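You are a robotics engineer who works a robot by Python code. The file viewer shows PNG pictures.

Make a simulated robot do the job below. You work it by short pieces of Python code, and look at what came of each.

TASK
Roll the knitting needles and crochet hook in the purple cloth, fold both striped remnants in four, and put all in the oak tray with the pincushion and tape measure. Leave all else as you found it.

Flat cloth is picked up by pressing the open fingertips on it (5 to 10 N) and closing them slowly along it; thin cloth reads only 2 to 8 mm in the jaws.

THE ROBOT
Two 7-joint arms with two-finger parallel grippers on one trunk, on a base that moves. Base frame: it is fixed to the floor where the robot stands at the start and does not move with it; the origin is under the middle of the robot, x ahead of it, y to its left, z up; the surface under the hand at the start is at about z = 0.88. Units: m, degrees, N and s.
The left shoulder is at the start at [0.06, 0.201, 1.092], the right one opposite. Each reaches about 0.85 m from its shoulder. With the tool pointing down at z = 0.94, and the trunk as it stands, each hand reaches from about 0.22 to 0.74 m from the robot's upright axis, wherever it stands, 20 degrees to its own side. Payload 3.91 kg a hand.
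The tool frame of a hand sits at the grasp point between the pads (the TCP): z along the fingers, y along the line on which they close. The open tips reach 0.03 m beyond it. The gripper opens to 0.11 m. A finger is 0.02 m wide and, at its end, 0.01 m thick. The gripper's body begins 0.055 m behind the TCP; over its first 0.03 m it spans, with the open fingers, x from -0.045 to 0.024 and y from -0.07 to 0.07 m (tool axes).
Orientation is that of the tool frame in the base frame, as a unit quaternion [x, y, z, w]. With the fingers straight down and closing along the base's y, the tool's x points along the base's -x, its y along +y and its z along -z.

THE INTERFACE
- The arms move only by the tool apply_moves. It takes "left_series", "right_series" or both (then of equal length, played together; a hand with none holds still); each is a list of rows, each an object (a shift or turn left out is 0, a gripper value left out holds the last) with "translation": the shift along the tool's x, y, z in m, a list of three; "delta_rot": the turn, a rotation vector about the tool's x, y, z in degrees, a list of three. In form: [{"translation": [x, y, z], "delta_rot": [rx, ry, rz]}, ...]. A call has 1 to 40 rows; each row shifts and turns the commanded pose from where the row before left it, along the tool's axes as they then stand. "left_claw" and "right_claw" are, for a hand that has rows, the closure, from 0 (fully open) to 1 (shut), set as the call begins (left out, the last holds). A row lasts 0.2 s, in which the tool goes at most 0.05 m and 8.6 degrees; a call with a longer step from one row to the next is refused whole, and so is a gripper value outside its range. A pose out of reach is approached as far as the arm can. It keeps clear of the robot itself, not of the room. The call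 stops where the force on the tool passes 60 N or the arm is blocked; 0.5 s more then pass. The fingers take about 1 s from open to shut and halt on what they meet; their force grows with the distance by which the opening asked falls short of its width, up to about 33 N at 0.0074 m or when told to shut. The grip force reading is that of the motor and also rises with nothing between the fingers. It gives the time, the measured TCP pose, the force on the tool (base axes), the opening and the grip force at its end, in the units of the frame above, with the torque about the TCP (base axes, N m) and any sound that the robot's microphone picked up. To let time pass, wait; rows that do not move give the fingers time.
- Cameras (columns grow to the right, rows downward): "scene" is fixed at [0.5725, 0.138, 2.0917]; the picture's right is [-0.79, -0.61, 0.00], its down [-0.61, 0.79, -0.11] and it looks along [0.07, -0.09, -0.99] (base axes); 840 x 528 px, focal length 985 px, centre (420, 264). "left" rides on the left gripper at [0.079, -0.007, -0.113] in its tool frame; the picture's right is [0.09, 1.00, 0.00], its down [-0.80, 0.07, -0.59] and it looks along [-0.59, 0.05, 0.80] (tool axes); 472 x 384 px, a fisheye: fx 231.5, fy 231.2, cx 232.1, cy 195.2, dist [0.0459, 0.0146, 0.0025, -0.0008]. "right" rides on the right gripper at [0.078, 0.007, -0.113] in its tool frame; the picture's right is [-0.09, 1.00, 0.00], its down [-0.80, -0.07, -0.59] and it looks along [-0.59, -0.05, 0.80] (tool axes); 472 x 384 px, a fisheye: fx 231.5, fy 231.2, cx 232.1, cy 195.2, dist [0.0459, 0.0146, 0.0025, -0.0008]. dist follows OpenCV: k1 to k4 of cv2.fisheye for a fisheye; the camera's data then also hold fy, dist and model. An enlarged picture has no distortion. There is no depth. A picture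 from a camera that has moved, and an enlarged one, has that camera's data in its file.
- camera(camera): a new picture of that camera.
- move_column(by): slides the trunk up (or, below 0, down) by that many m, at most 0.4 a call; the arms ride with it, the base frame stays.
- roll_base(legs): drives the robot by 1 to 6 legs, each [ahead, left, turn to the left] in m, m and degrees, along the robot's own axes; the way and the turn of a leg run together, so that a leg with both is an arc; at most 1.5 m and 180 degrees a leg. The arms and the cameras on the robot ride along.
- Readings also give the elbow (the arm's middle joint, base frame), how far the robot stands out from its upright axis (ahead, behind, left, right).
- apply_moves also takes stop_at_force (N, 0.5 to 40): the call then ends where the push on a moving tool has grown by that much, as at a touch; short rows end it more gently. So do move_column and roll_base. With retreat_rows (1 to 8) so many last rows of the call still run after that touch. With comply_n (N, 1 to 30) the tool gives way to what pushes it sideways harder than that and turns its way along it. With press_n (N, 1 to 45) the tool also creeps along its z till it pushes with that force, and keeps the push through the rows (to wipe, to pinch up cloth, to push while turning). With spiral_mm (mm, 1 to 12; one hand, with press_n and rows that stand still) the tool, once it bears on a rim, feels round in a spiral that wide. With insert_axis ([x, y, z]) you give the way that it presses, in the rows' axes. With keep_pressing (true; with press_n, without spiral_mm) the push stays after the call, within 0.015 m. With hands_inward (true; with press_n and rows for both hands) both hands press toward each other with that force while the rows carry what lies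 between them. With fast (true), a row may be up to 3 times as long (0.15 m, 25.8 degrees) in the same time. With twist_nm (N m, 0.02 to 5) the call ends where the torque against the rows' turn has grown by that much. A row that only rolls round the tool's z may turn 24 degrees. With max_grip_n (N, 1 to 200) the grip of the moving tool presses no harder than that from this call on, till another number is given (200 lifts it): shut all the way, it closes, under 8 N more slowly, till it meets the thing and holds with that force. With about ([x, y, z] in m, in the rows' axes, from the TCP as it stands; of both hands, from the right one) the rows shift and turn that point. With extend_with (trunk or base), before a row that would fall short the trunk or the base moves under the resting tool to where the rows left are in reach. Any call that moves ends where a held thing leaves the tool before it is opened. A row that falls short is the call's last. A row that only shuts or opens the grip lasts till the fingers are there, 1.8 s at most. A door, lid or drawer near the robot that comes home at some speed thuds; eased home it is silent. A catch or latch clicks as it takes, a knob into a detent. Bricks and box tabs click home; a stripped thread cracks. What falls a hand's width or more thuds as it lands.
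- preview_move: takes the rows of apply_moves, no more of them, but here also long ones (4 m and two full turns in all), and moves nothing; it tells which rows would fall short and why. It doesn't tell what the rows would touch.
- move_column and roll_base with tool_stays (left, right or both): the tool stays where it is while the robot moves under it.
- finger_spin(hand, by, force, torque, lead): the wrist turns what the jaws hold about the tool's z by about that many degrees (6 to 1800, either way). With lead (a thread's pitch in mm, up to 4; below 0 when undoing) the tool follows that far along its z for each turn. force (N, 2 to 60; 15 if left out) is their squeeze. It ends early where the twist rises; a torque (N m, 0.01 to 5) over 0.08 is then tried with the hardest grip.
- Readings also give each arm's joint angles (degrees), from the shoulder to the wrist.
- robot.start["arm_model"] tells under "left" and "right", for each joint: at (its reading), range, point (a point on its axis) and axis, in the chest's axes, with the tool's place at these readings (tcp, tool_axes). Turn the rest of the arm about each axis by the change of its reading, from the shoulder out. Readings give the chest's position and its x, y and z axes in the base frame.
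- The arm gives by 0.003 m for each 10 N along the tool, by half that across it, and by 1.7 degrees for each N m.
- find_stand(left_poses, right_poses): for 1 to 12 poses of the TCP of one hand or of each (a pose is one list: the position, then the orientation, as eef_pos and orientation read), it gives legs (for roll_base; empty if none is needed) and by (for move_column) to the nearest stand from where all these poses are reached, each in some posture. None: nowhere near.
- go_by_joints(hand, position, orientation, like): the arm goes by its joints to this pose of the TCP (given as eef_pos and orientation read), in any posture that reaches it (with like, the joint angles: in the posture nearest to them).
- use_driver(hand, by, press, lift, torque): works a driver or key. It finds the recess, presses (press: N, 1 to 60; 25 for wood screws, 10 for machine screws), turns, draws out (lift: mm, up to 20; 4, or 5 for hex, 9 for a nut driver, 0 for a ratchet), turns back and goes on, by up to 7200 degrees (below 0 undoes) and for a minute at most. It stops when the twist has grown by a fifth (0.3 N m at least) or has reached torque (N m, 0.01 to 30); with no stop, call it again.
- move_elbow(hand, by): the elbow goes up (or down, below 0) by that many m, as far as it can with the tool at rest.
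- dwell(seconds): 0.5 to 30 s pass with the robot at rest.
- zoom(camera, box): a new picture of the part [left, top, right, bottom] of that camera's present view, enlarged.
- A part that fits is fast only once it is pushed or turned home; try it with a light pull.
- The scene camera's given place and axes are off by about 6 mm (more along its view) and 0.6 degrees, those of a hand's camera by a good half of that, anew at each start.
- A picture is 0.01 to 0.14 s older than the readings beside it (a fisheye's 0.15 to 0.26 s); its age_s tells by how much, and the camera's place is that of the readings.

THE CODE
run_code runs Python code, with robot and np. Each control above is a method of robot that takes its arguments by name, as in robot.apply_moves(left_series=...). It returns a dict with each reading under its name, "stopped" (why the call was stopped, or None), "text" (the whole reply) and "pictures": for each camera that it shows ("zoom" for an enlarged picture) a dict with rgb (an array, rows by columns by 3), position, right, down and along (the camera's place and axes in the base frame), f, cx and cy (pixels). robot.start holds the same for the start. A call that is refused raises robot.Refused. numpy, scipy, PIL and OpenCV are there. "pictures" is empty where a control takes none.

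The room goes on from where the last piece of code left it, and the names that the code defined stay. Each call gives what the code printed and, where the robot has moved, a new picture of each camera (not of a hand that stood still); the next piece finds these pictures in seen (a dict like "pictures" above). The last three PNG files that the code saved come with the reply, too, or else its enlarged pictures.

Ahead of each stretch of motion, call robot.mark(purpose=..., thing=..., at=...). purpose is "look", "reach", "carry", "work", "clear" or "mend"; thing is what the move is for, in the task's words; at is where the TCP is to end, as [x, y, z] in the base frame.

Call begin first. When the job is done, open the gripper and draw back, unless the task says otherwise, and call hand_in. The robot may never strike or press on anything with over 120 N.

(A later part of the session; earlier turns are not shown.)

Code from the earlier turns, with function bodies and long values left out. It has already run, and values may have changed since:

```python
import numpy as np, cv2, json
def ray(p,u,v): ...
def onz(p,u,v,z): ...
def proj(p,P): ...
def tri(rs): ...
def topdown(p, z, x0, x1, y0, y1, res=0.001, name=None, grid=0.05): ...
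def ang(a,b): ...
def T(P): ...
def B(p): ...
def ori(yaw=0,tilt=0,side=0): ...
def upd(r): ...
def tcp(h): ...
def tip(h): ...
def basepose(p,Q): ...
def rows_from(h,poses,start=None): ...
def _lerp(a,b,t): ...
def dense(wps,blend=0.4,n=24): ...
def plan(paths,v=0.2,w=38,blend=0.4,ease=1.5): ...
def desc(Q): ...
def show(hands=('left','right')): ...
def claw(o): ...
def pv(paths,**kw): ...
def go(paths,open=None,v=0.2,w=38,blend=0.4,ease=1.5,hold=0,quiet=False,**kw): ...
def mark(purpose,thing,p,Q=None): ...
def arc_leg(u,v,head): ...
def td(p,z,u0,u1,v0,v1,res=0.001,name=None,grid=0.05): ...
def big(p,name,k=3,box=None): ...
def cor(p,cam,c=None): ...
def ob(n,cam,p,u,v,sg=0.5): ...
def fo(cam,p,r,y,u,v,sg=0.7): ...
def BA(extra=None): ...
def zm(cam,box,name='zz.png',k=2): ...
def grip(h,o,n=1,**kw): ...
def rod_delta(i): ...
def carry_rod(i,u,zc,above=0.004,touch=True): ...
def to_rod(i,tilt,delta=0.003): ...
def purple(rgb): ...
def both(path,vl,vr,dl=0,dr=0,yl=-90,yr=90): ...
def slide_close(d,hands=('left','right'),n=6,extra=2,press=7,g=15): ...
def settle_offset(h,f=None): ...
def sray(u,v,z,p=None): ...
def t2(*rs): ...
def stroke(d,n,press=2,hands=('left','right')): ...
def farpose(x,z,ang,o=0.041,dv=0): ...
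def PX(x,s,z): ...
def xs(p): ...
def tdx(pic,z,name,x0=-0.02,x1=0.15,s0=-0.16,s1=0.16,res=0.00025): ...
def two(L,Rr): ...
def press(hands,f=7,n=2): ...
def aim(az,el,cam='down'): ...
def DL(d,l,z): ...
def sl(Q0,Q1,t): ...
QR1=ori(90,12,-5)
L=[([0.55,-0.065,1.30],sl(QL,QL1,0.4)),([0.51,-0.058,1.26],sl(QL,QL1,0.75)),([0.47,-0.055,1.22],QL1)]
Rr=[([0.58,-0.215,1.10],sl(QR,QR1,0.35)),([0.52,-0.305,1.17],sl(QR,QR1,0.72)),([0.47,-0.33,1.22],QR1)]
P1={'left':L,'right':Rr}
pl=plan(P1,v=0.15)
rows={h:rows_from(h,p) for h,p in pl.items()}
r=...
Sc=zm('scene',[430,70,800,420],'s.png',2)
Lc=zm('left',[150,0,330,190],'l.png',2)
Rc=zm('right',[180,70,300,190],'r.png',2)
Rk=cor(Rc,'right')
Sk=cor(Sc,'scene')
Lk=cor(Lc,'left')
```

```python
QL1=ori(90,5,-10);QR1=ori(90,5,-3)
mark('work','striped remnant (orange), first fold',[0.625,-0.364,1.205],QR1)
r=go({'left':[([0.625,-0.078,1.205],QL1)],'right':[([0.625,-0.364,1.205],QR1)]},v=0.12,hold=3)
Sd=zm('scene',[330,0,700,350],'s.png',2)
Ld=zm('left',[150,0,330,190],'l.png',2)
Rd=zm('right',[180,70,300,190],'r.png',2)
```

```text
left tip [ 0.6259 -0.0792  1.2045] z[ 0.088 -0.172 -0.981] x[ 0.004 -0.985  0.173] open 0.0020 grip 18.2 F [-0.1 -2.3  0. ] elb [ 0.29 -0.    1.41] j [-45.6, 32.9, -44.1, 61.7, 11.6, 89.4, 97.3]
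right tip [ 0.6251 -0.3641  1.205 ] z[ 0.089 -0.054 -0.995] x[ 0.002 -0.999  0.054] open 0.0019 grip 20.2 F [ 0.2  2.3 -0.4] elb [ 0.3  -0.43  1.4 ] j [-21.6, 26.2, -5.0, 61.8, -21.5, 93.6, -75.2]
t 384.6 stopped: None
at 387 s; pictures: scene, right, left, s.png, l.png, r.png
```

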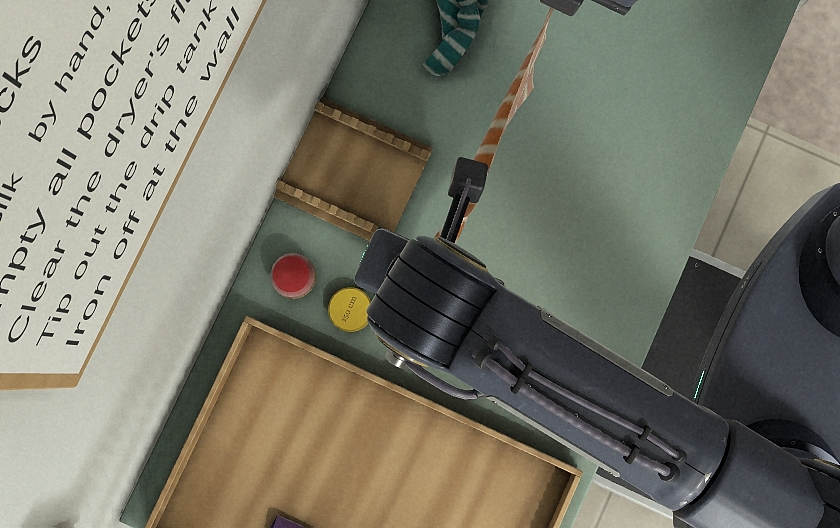

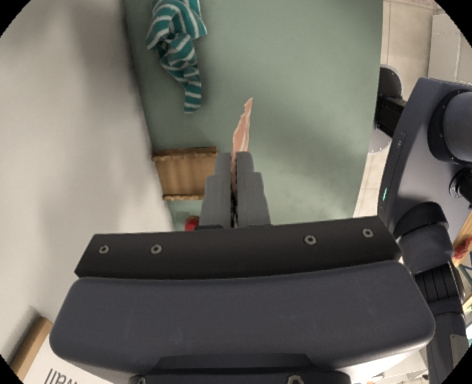

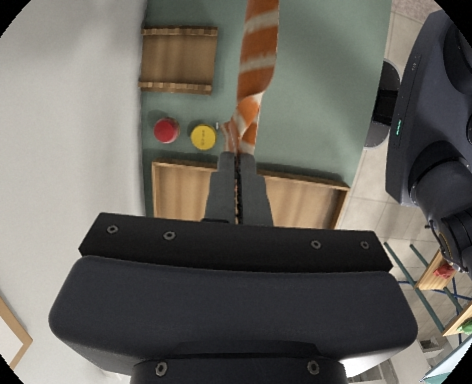

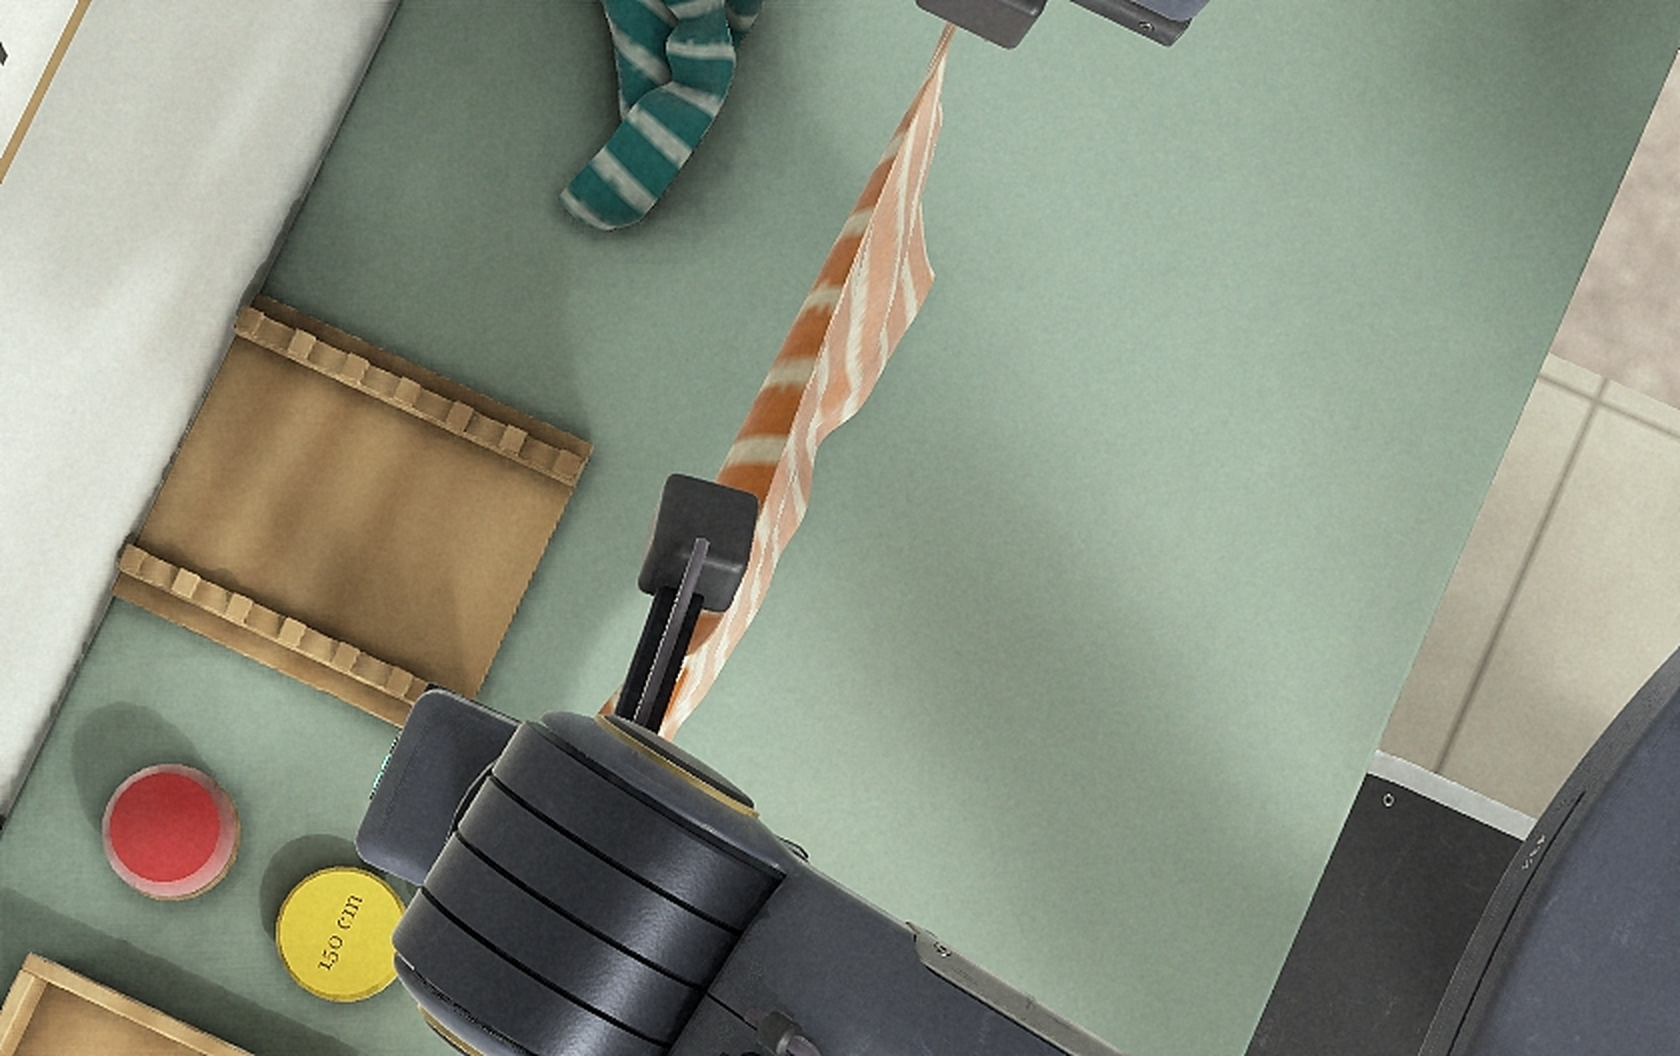

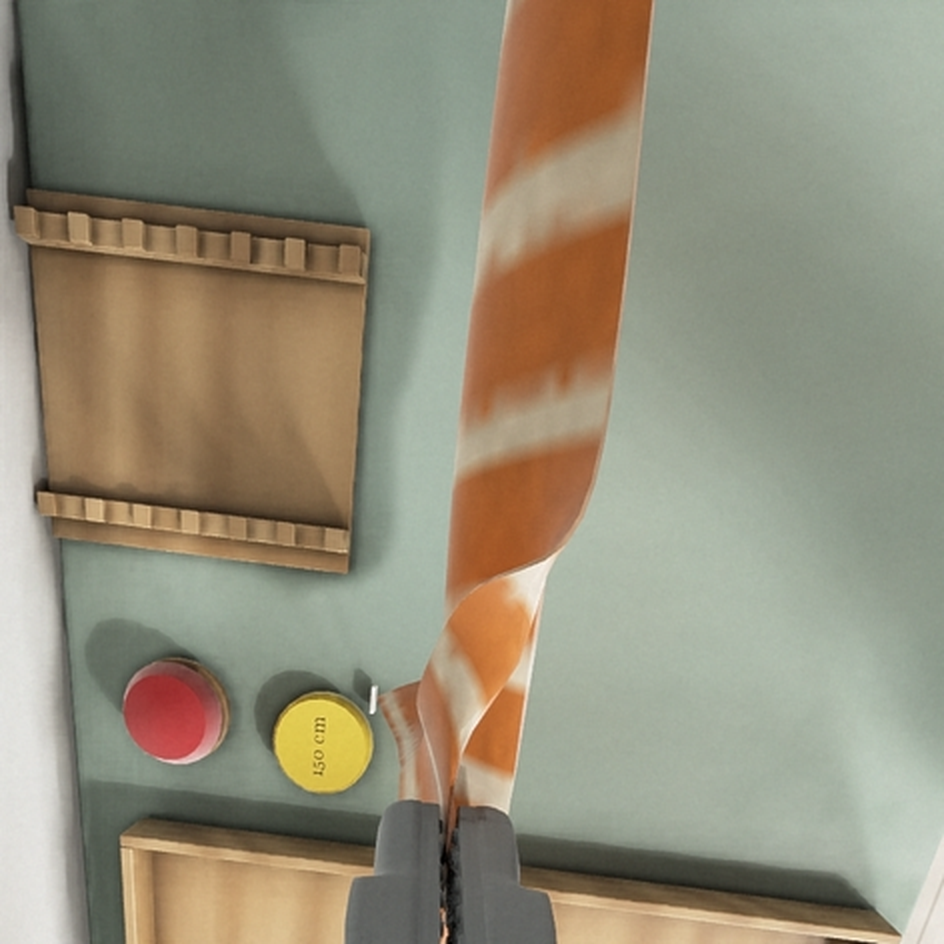

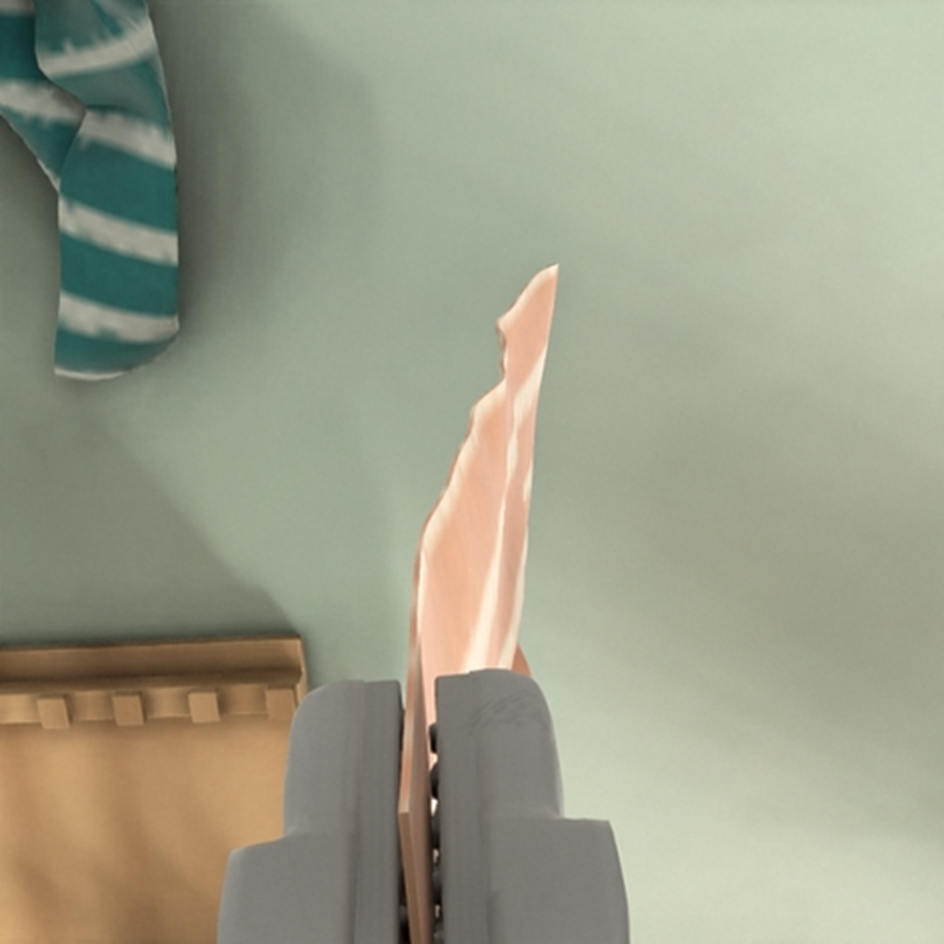

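```python
Rk=cor(Rd,'right');Sk=cor(Sd,'scene');Lk=cor(Ld,'left')
print(t2(ray(Sk,935/2,275/2),ray(Rk,558/2,264/2)))
for z in (0.90,0.93,0.96): print('C2',T(onz(Lk,380/2,695/2,z)))
```

```text
(array([ 0.6078, -0.3585,  0.933 ]), [0.007, 0.007])
C2 [ 0.673  -0.0581  0.9   ]
C2 [ 0.6697 -0.0631  0.93  ]
C2 [ 0.6664 -0.0681  0.96  ]
at 387 s; pictures: none, as the robot has not moved
```

```python
def two2(path,vl,vr,sl_=-10,sr_=-3,dl=0,dr=0):
    return {'left':[([u+dl,vl,z],ori(90,t,sl_)) for u,z,t in path],'right':[([u+dr,vr,z],ori(90,t,sr_)) for u,z,t in path]}
P=two2([(0.628,1.16,5),(0.575,1.115,8),(0.44,1.01,10)],-0.080,-0.363)
pv(P,v=0.1)
mark('work','striped remnant (orange), first fold',[0.44,-0.363,1.01],ori(90,10,-3))
r=go(P,v=0.1,hold=2)
Sd=zm('scene',[380,0,780,400],'s.png',2)
Ld=zm('left',[60,0,330,220],'l.png',2)
Rd=zm('right',[60,30,300,230],'r.png',2)
```

```text
rows 16 every row is in reach
left tip [ 0.4391 -0.0785  1.0106] z[ 0.174 -0.171 -0.97 ] x[-0.007 -0.985  0.172] open 0.0020 grip 19.2 F [ 0.1 -2.   0.2] elb [0.18 0.09 1.42] j [-71.1, 8.6, -49.9, 129.2, -10.1, 39.9, 118.1]
right tip [ 0.4395 -0.3629  1.0101] z[ 0.169 -0.051 -0.984] x[-0.004 -0.999  0.051] open 0.0019 grip 20.1 F [0.3 1.8 0.2] elb [ 0.18 -0.49  1.41] j [-23.4, 2.7, -4.7, 129.5, -32.7, 50.5, -51.3]
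t 391.1 stopped: None
at 391 s; pictures: scene, right, left, s.png, l.png, r.png
```

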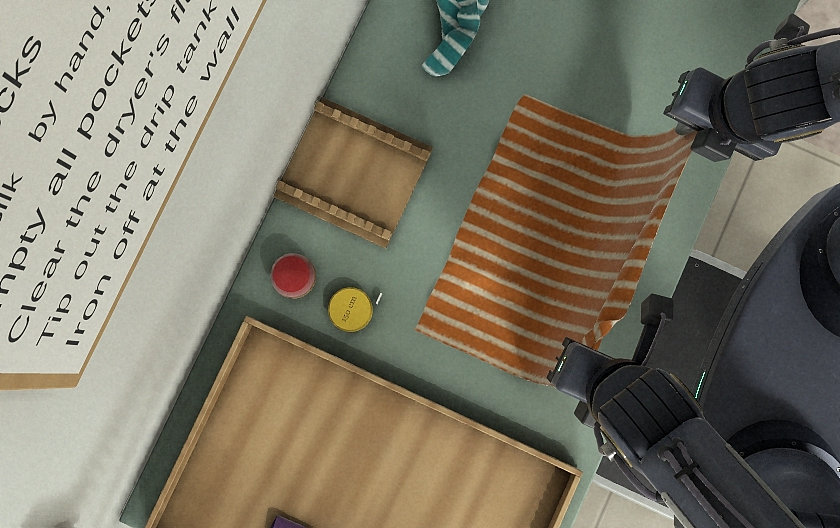

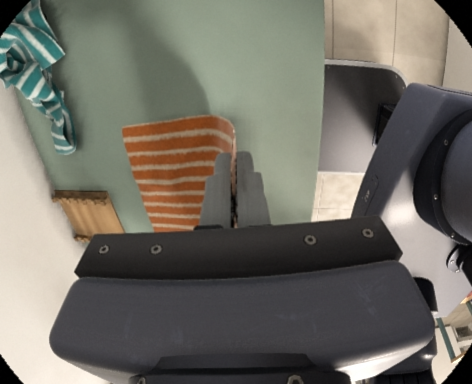

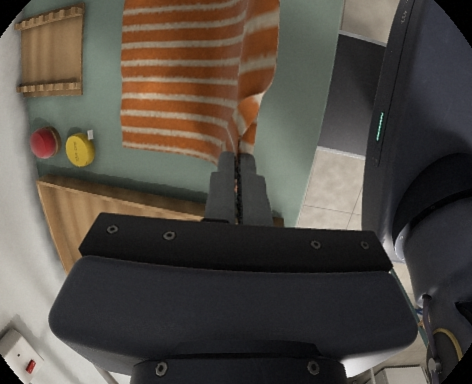

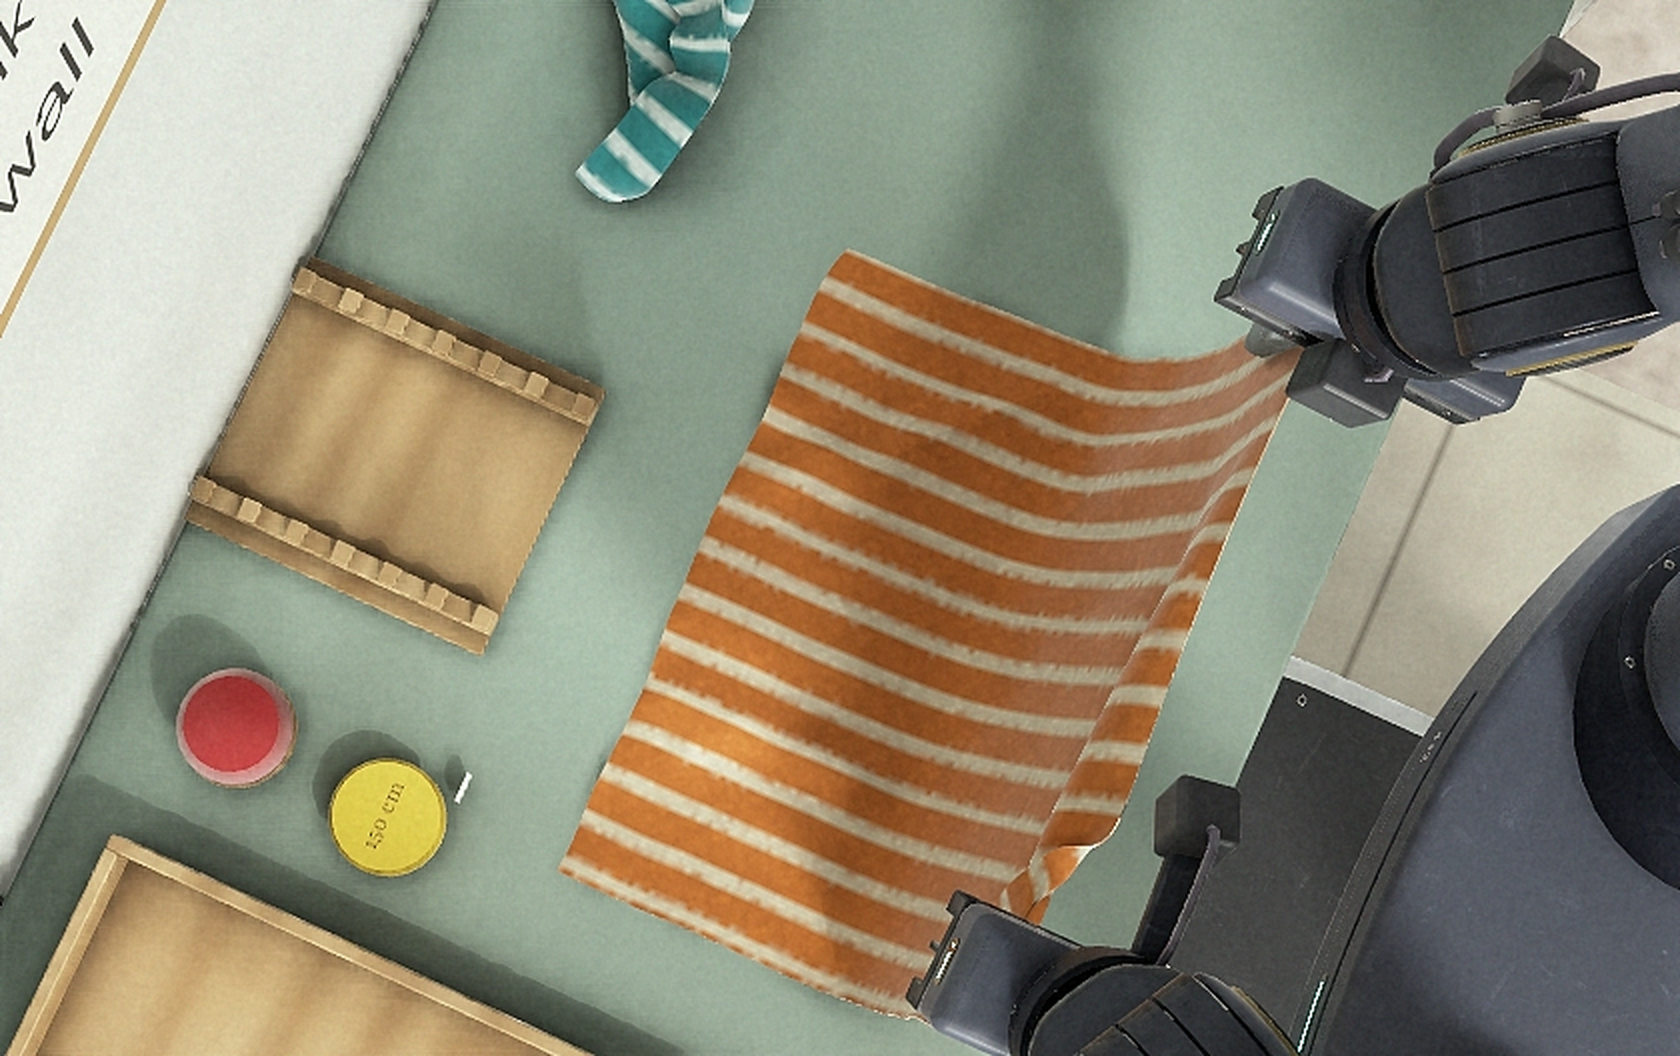

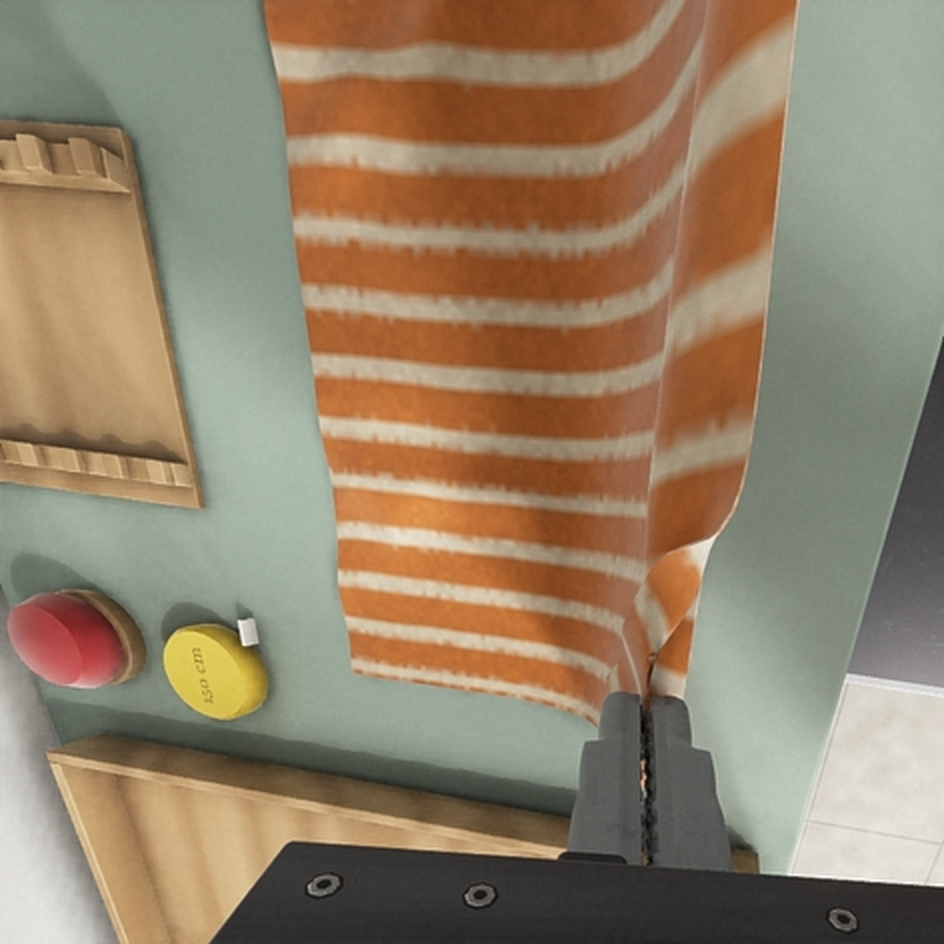

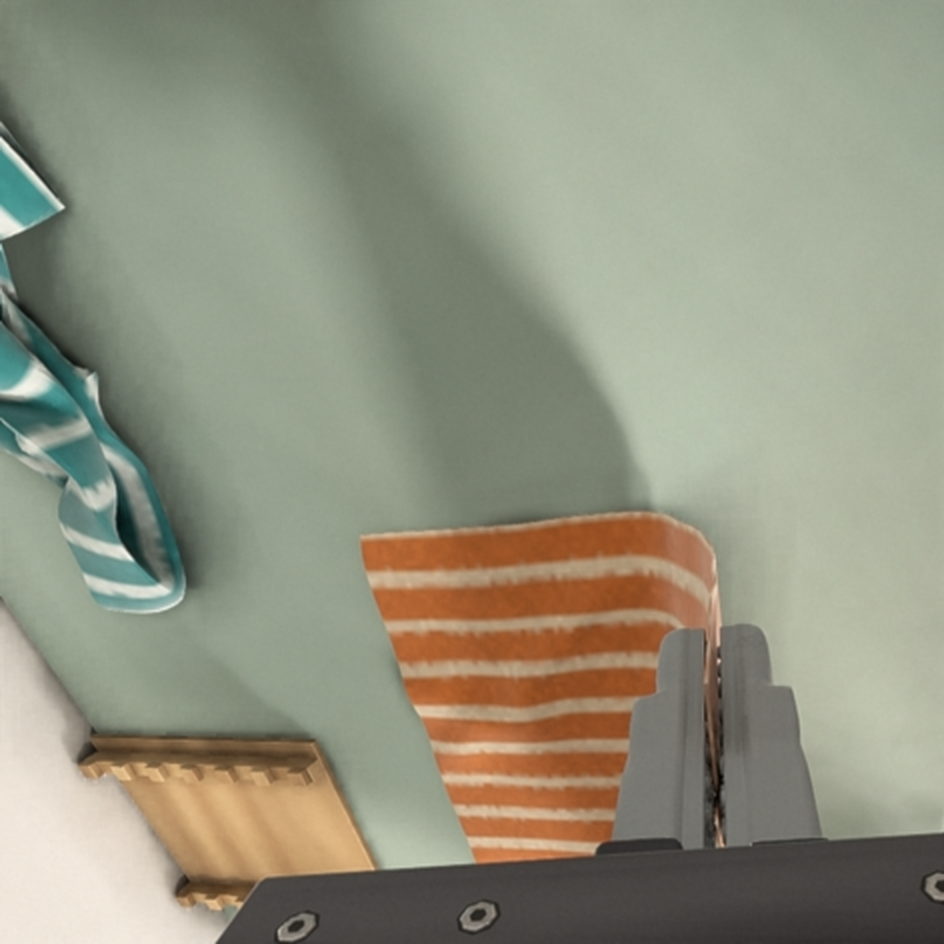

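```python
Rk=cor(Rd,'right');Sk=cor(Sd,'scene');Lk=cor(Ld,'left')
print('C3',T(onz(Sk,848/2,250/2,0.882)),T(onz(Rk,361/2,536/2,0.882)))
print('C2',T(onz(Sk,560/2,868/2,0.882)),T(onz(Lk,352/2,672/2,0.882)))
print(T(onz(Rk,640/2,512/2,0.884)),T(onz(Sk,900/2,1015/2,0.884)))
```

```text
C3 [ 0.6238 -0.359   0.882 ] [ 0.6204 -0.3607  0.882 ]
C2 [ 0.6242 -0.0363  0.882 ] [ 0.6214 -0.0391  0.882 ]
[ 0.49   -0.3661  0.884 ] [ 0.4545 -0.0409  0.884 ]
at 391 s; pictures: none, as the robot has not moved
```

```python
P={'left':[([0.475,-0.076,1.005],ori(90,-5,-10)),([0.535,-0.072,0.972],ori(90,-22,-8)),([0.585,-0.069,0.915],ori(90,-35,-5))],
   'right':[([0.478,-0.359,1.005],ori(90,-5,-3)),([0.54,-0.354,0.972],ori(90,-22,-2)),([0.592,-0.351,0.915],ori(90,-35,0))]}
pv(P,v=0.1)
mark('work','striped remnant (orange), first fold',[0.597,-0.351,0.89],ori(90,-35,0))
r=go(P,v=0.1,hold=2)
Sd=zm('scene',[380,0,780,400],'s.png',2)
Ld=zm('left',[100,0,400,240],'l.png',2)
Rd=zm('right',[120,50,380,250],'r.png',2)
```

```text
rows 12 every row is in reach
left tip [ 0.5847 -0.0689  0.9144] z[-0.574 -0.077 -0.815] x[ 0.007 -0.996  0.089] open 0.0020 grip 19.2 F [ 0.1 -1.3 -0.3] elb [ 0.45 -0.05  1.27] j [-23.9, 65.9, -34.6, 62.5, 17.8, 94.3, 88.1]
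right tip [ 0.592  -0.3508  0.9159] z[-0.571 -0.006 -0.821] x[ 0.005 -1.     0.003] open 0.0019 grip 19.7 F [-0.6  1.8  0.3] elb [ 0.46 -0.4   1.26] j [-7.1, 60.4, -6.9, 61.4, -9.8, 94.8, -79.9]
t 394.3 stopped: None
at 394 s; pictures: scene, right, left, s.png, l.png, r.png
```

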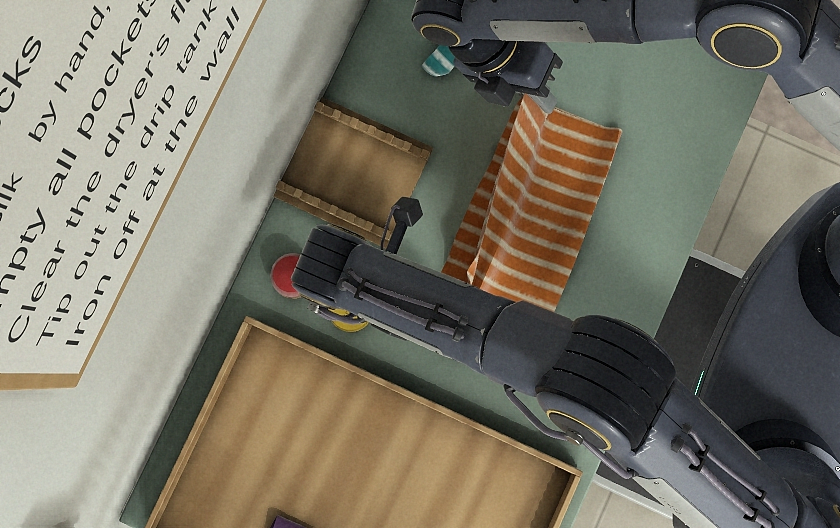

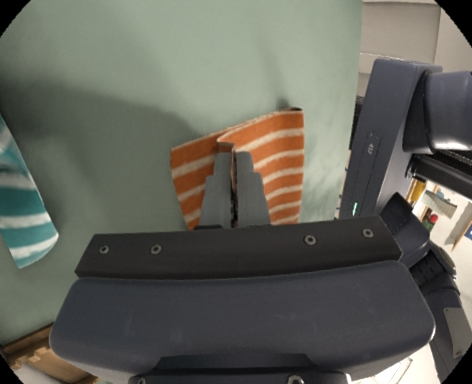

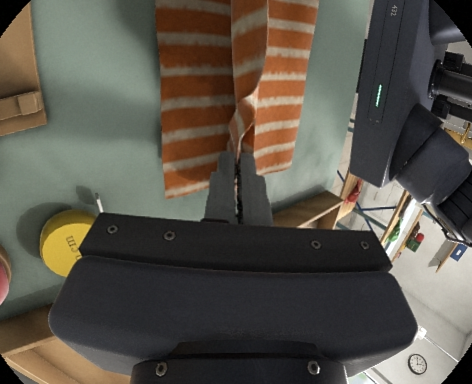

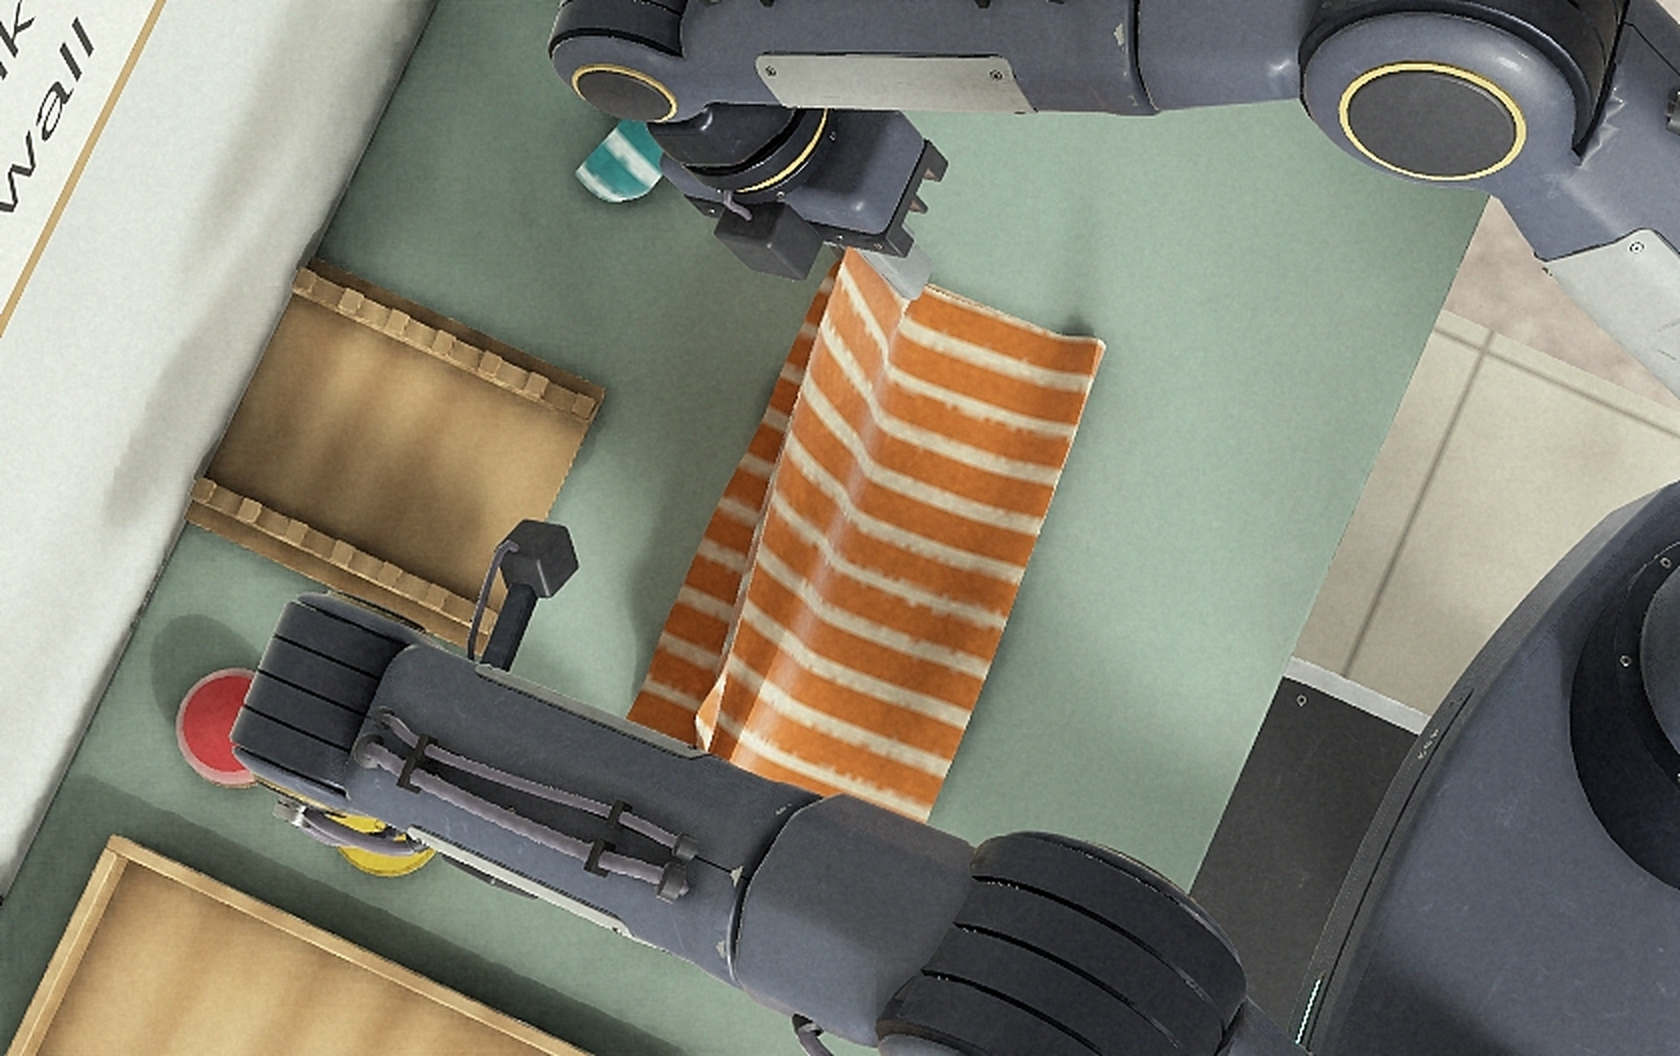

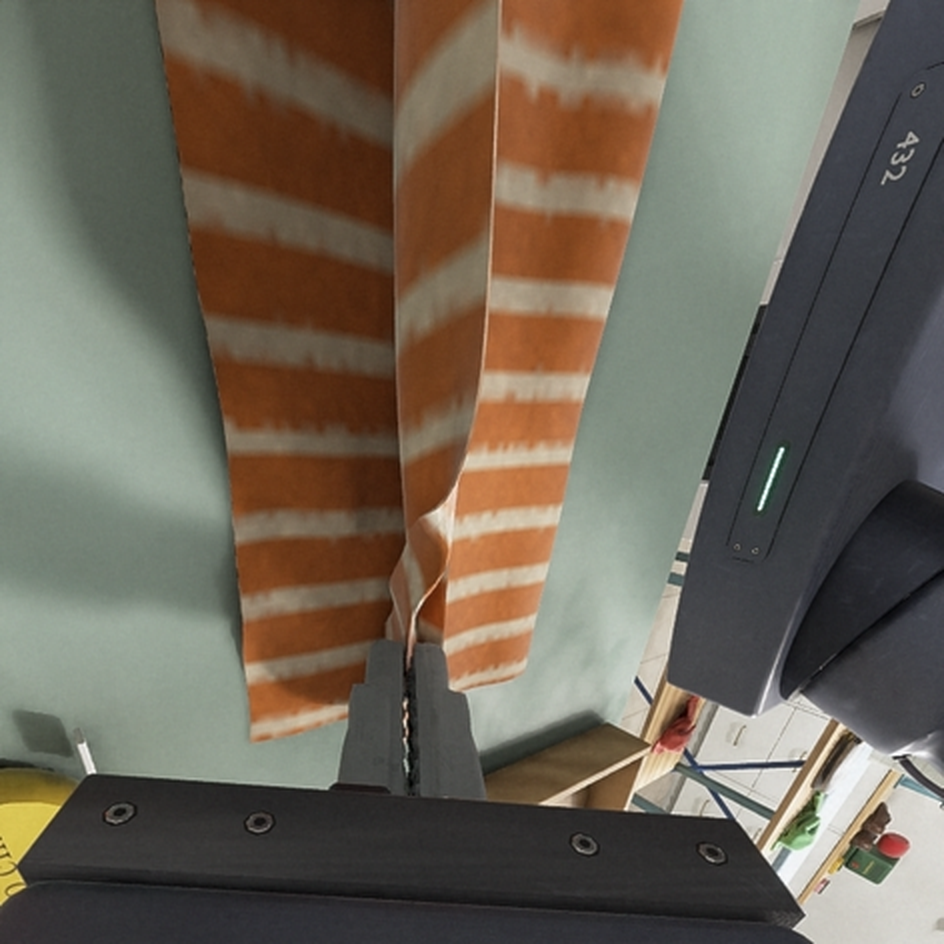

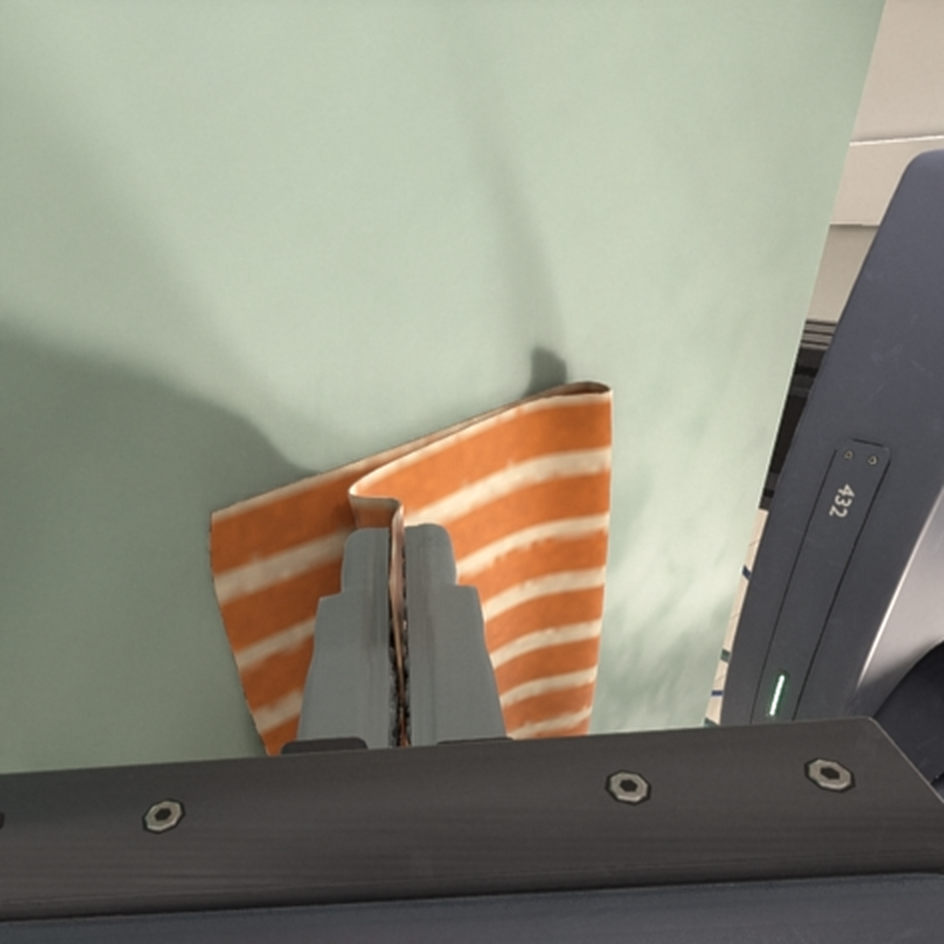

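```python
Rk=cor(Rd,'right');Sk=cor(Sd,'scene');Lk=cor(Ld,'left')
print('C3',T(onz(Rk,212/2,513/2,0.882)),'C2',T(onz(Lk,251/2,742/2,0.882)))
print('foldR',t2(ray(Sk,1103/2,345/2),ray(Rk,610/2,390/2)),T(onz(Sk,1103/2,345/2,0.888)))
print('foldL',T(onz(Lk,527/2,670/2,0.888)),T(onz(Sk,930/2,815/2,0.888)))
for z in (0.885,0.89,0.9): print('bend',T(onz(Rk,350/2,490/2,z)),T(onz(Rk,402/2,500/2,z+0.02)))
print('top edge',t2(ray(Sk,700/2,720/2),ray(Lk,418/2,520/2)),t2(ray(Sk,722/2,680/2),ray(Lk,455/2,490/2)))
```

```text
C3 [ 0.6227 -0.3624  0.882 ] C2 [ 0.6284 -0.0383  0.882 ]
foldR (array([ 0.4965, -0.3641,  0.895 ]), [0.0006, 0.0006]) [ 0.4963 -0.3657  0.888 ]
foldL [ 0.485  -0.0371  0.888 ] [ 0.4798 -0.13    0.888 ]
bend [ 0.5856 -0.3575  0.885 ] [ 0.5826 -0.3599  0.905 ]
bend [ 0.5884 -0.3598  0.89  ] [ 0.5859 -0.3625  0.91  ]
bend [ 0.5939 -0.3646  0.9   ] [ 0.5926 -0.3679  0.92  ]
top edge (array([ 0.5942, -0.1206,  0.9296]), [0.0002, 0.0002]) (array([ 0.5942, -0.134 ,  0.9447]), [0.0055, 0.0055])
at 394 s; pictures: none, as the robot has not moved
```

```python
p,Q=tip('right');n=Q.apply([0,1,0])
for px in ((848,248),(830,290)):
    o,d=ray(Sk,px[0]/2,px[1]/2);o=T(o);d=T(d)
    P=o+d*((p-o)@n)/(d@n);print(P,Q.inv().apply(P-p))
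S2=zm('scene',[490,70,630,160],'s.png',2)
R2=zm('right',[190,110,290,210],'r.png',2)
```

```text
[ 0.6221 -0.3364  0.9593] [-0.0141  0.     -0.0529]
[ 0.6216 -0.3159  0.9585] [-0.0346 -0.     -0.0521]
at 394 s; pictures: s.png, r.png
```

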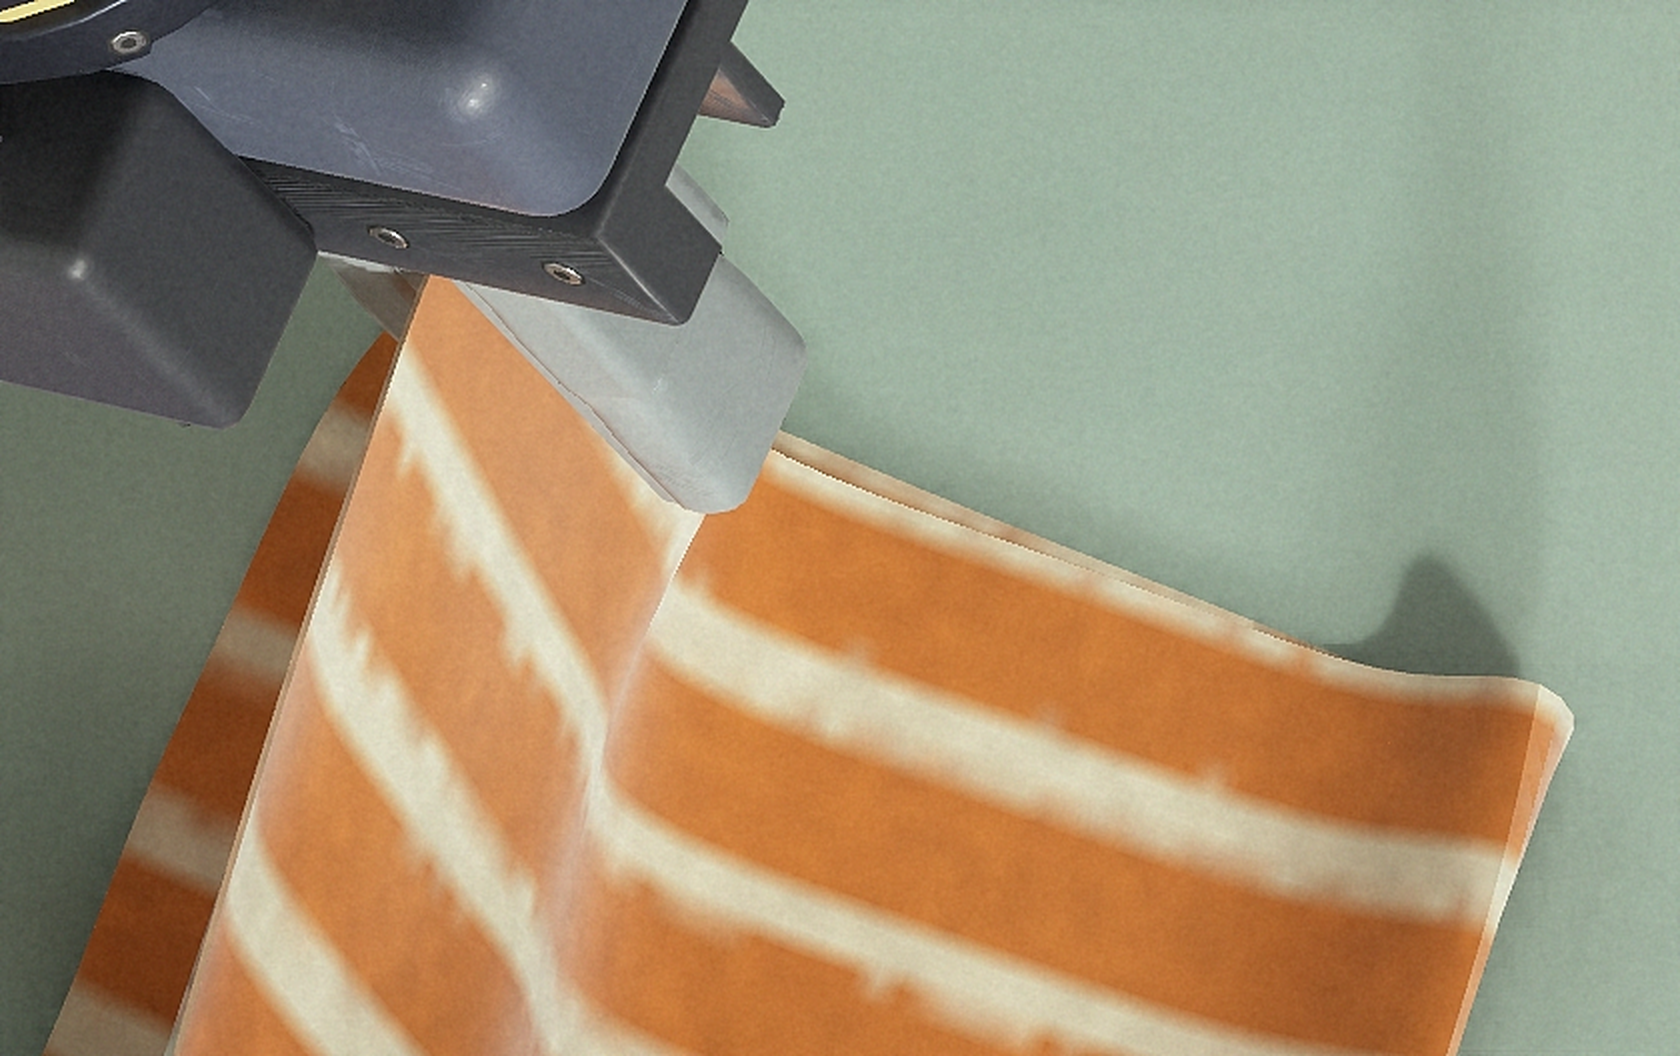

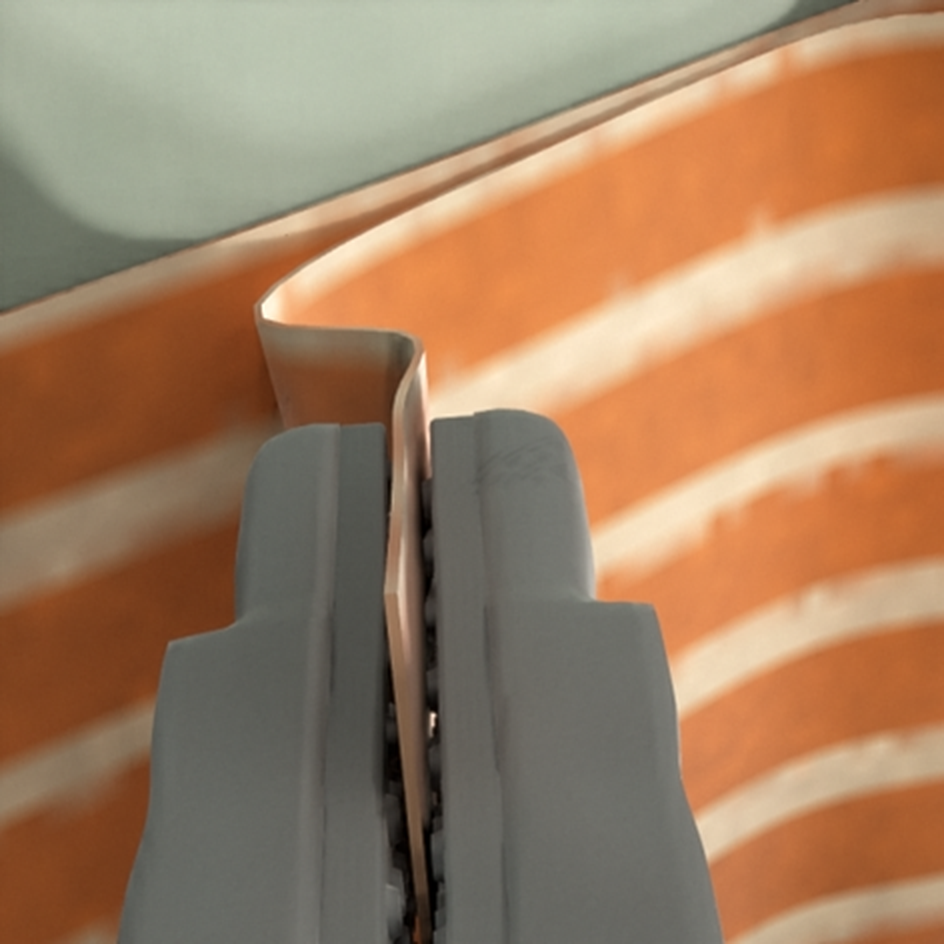

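```python
P={'left':[([0.52,-0.070,0.965],ori(90,-20,-7)),([0.455,-0.071,0.99],ori(90,-5,-8)),([0.42,-0.071,0.985],ori(90,2,-8))],
   'right':[([0.51,-0.351,0.958],ori(90,-20,-1)),([0.445,-0.352,0.978],ori(90,-5,-2)),([0.412,-0.352,0.97],ori(90,2,-2))]}
pv(P,v=0.12)
mark('mend','striped remnant (orange), move the fold to the middle',[0.412,-0.352,0.97],ori(90,2,-2))
r=go(P,v=0.12,hold=2)
Sd=zm('scene',[380,0,780,400],'s.png',2)
Ld=zm('left',[60,0,330,220],'l.png',2)
Rd=zm('right',[60,30,300,230],'r.png',2)
```

```text
rows 11 every row is in reach
left tip [ 0.4196 -0.0699  0.9847] z[ 0.034 -0.139 -0.99 ] x[-0.002 -0.99   0.139] open 0.0020 grip 18.9 F [ 0.   0.  -0.2] elb [0.2  0.05 1.43] j [-69.0, 15.7, -53.0, 129.0, 0.6, 42.9, 106.1]
right tip [ 0.4129 -0.3517  0.9693] z[ 0.035 -0.034 -0.999] x[-0.004 -0.999  0.034] open 0.0019 grip 20.0 F [ 0.7 -0.1  0. ] elb [ 0.21 -0.47  1.42] j [-24.4, 9.1, -7.9, 131.9, -28.4, 47.2, -52.6]
t 397.0 stopped: None
at 397 s; pictures: scene, right, left, s.png, l.png, r.png
```

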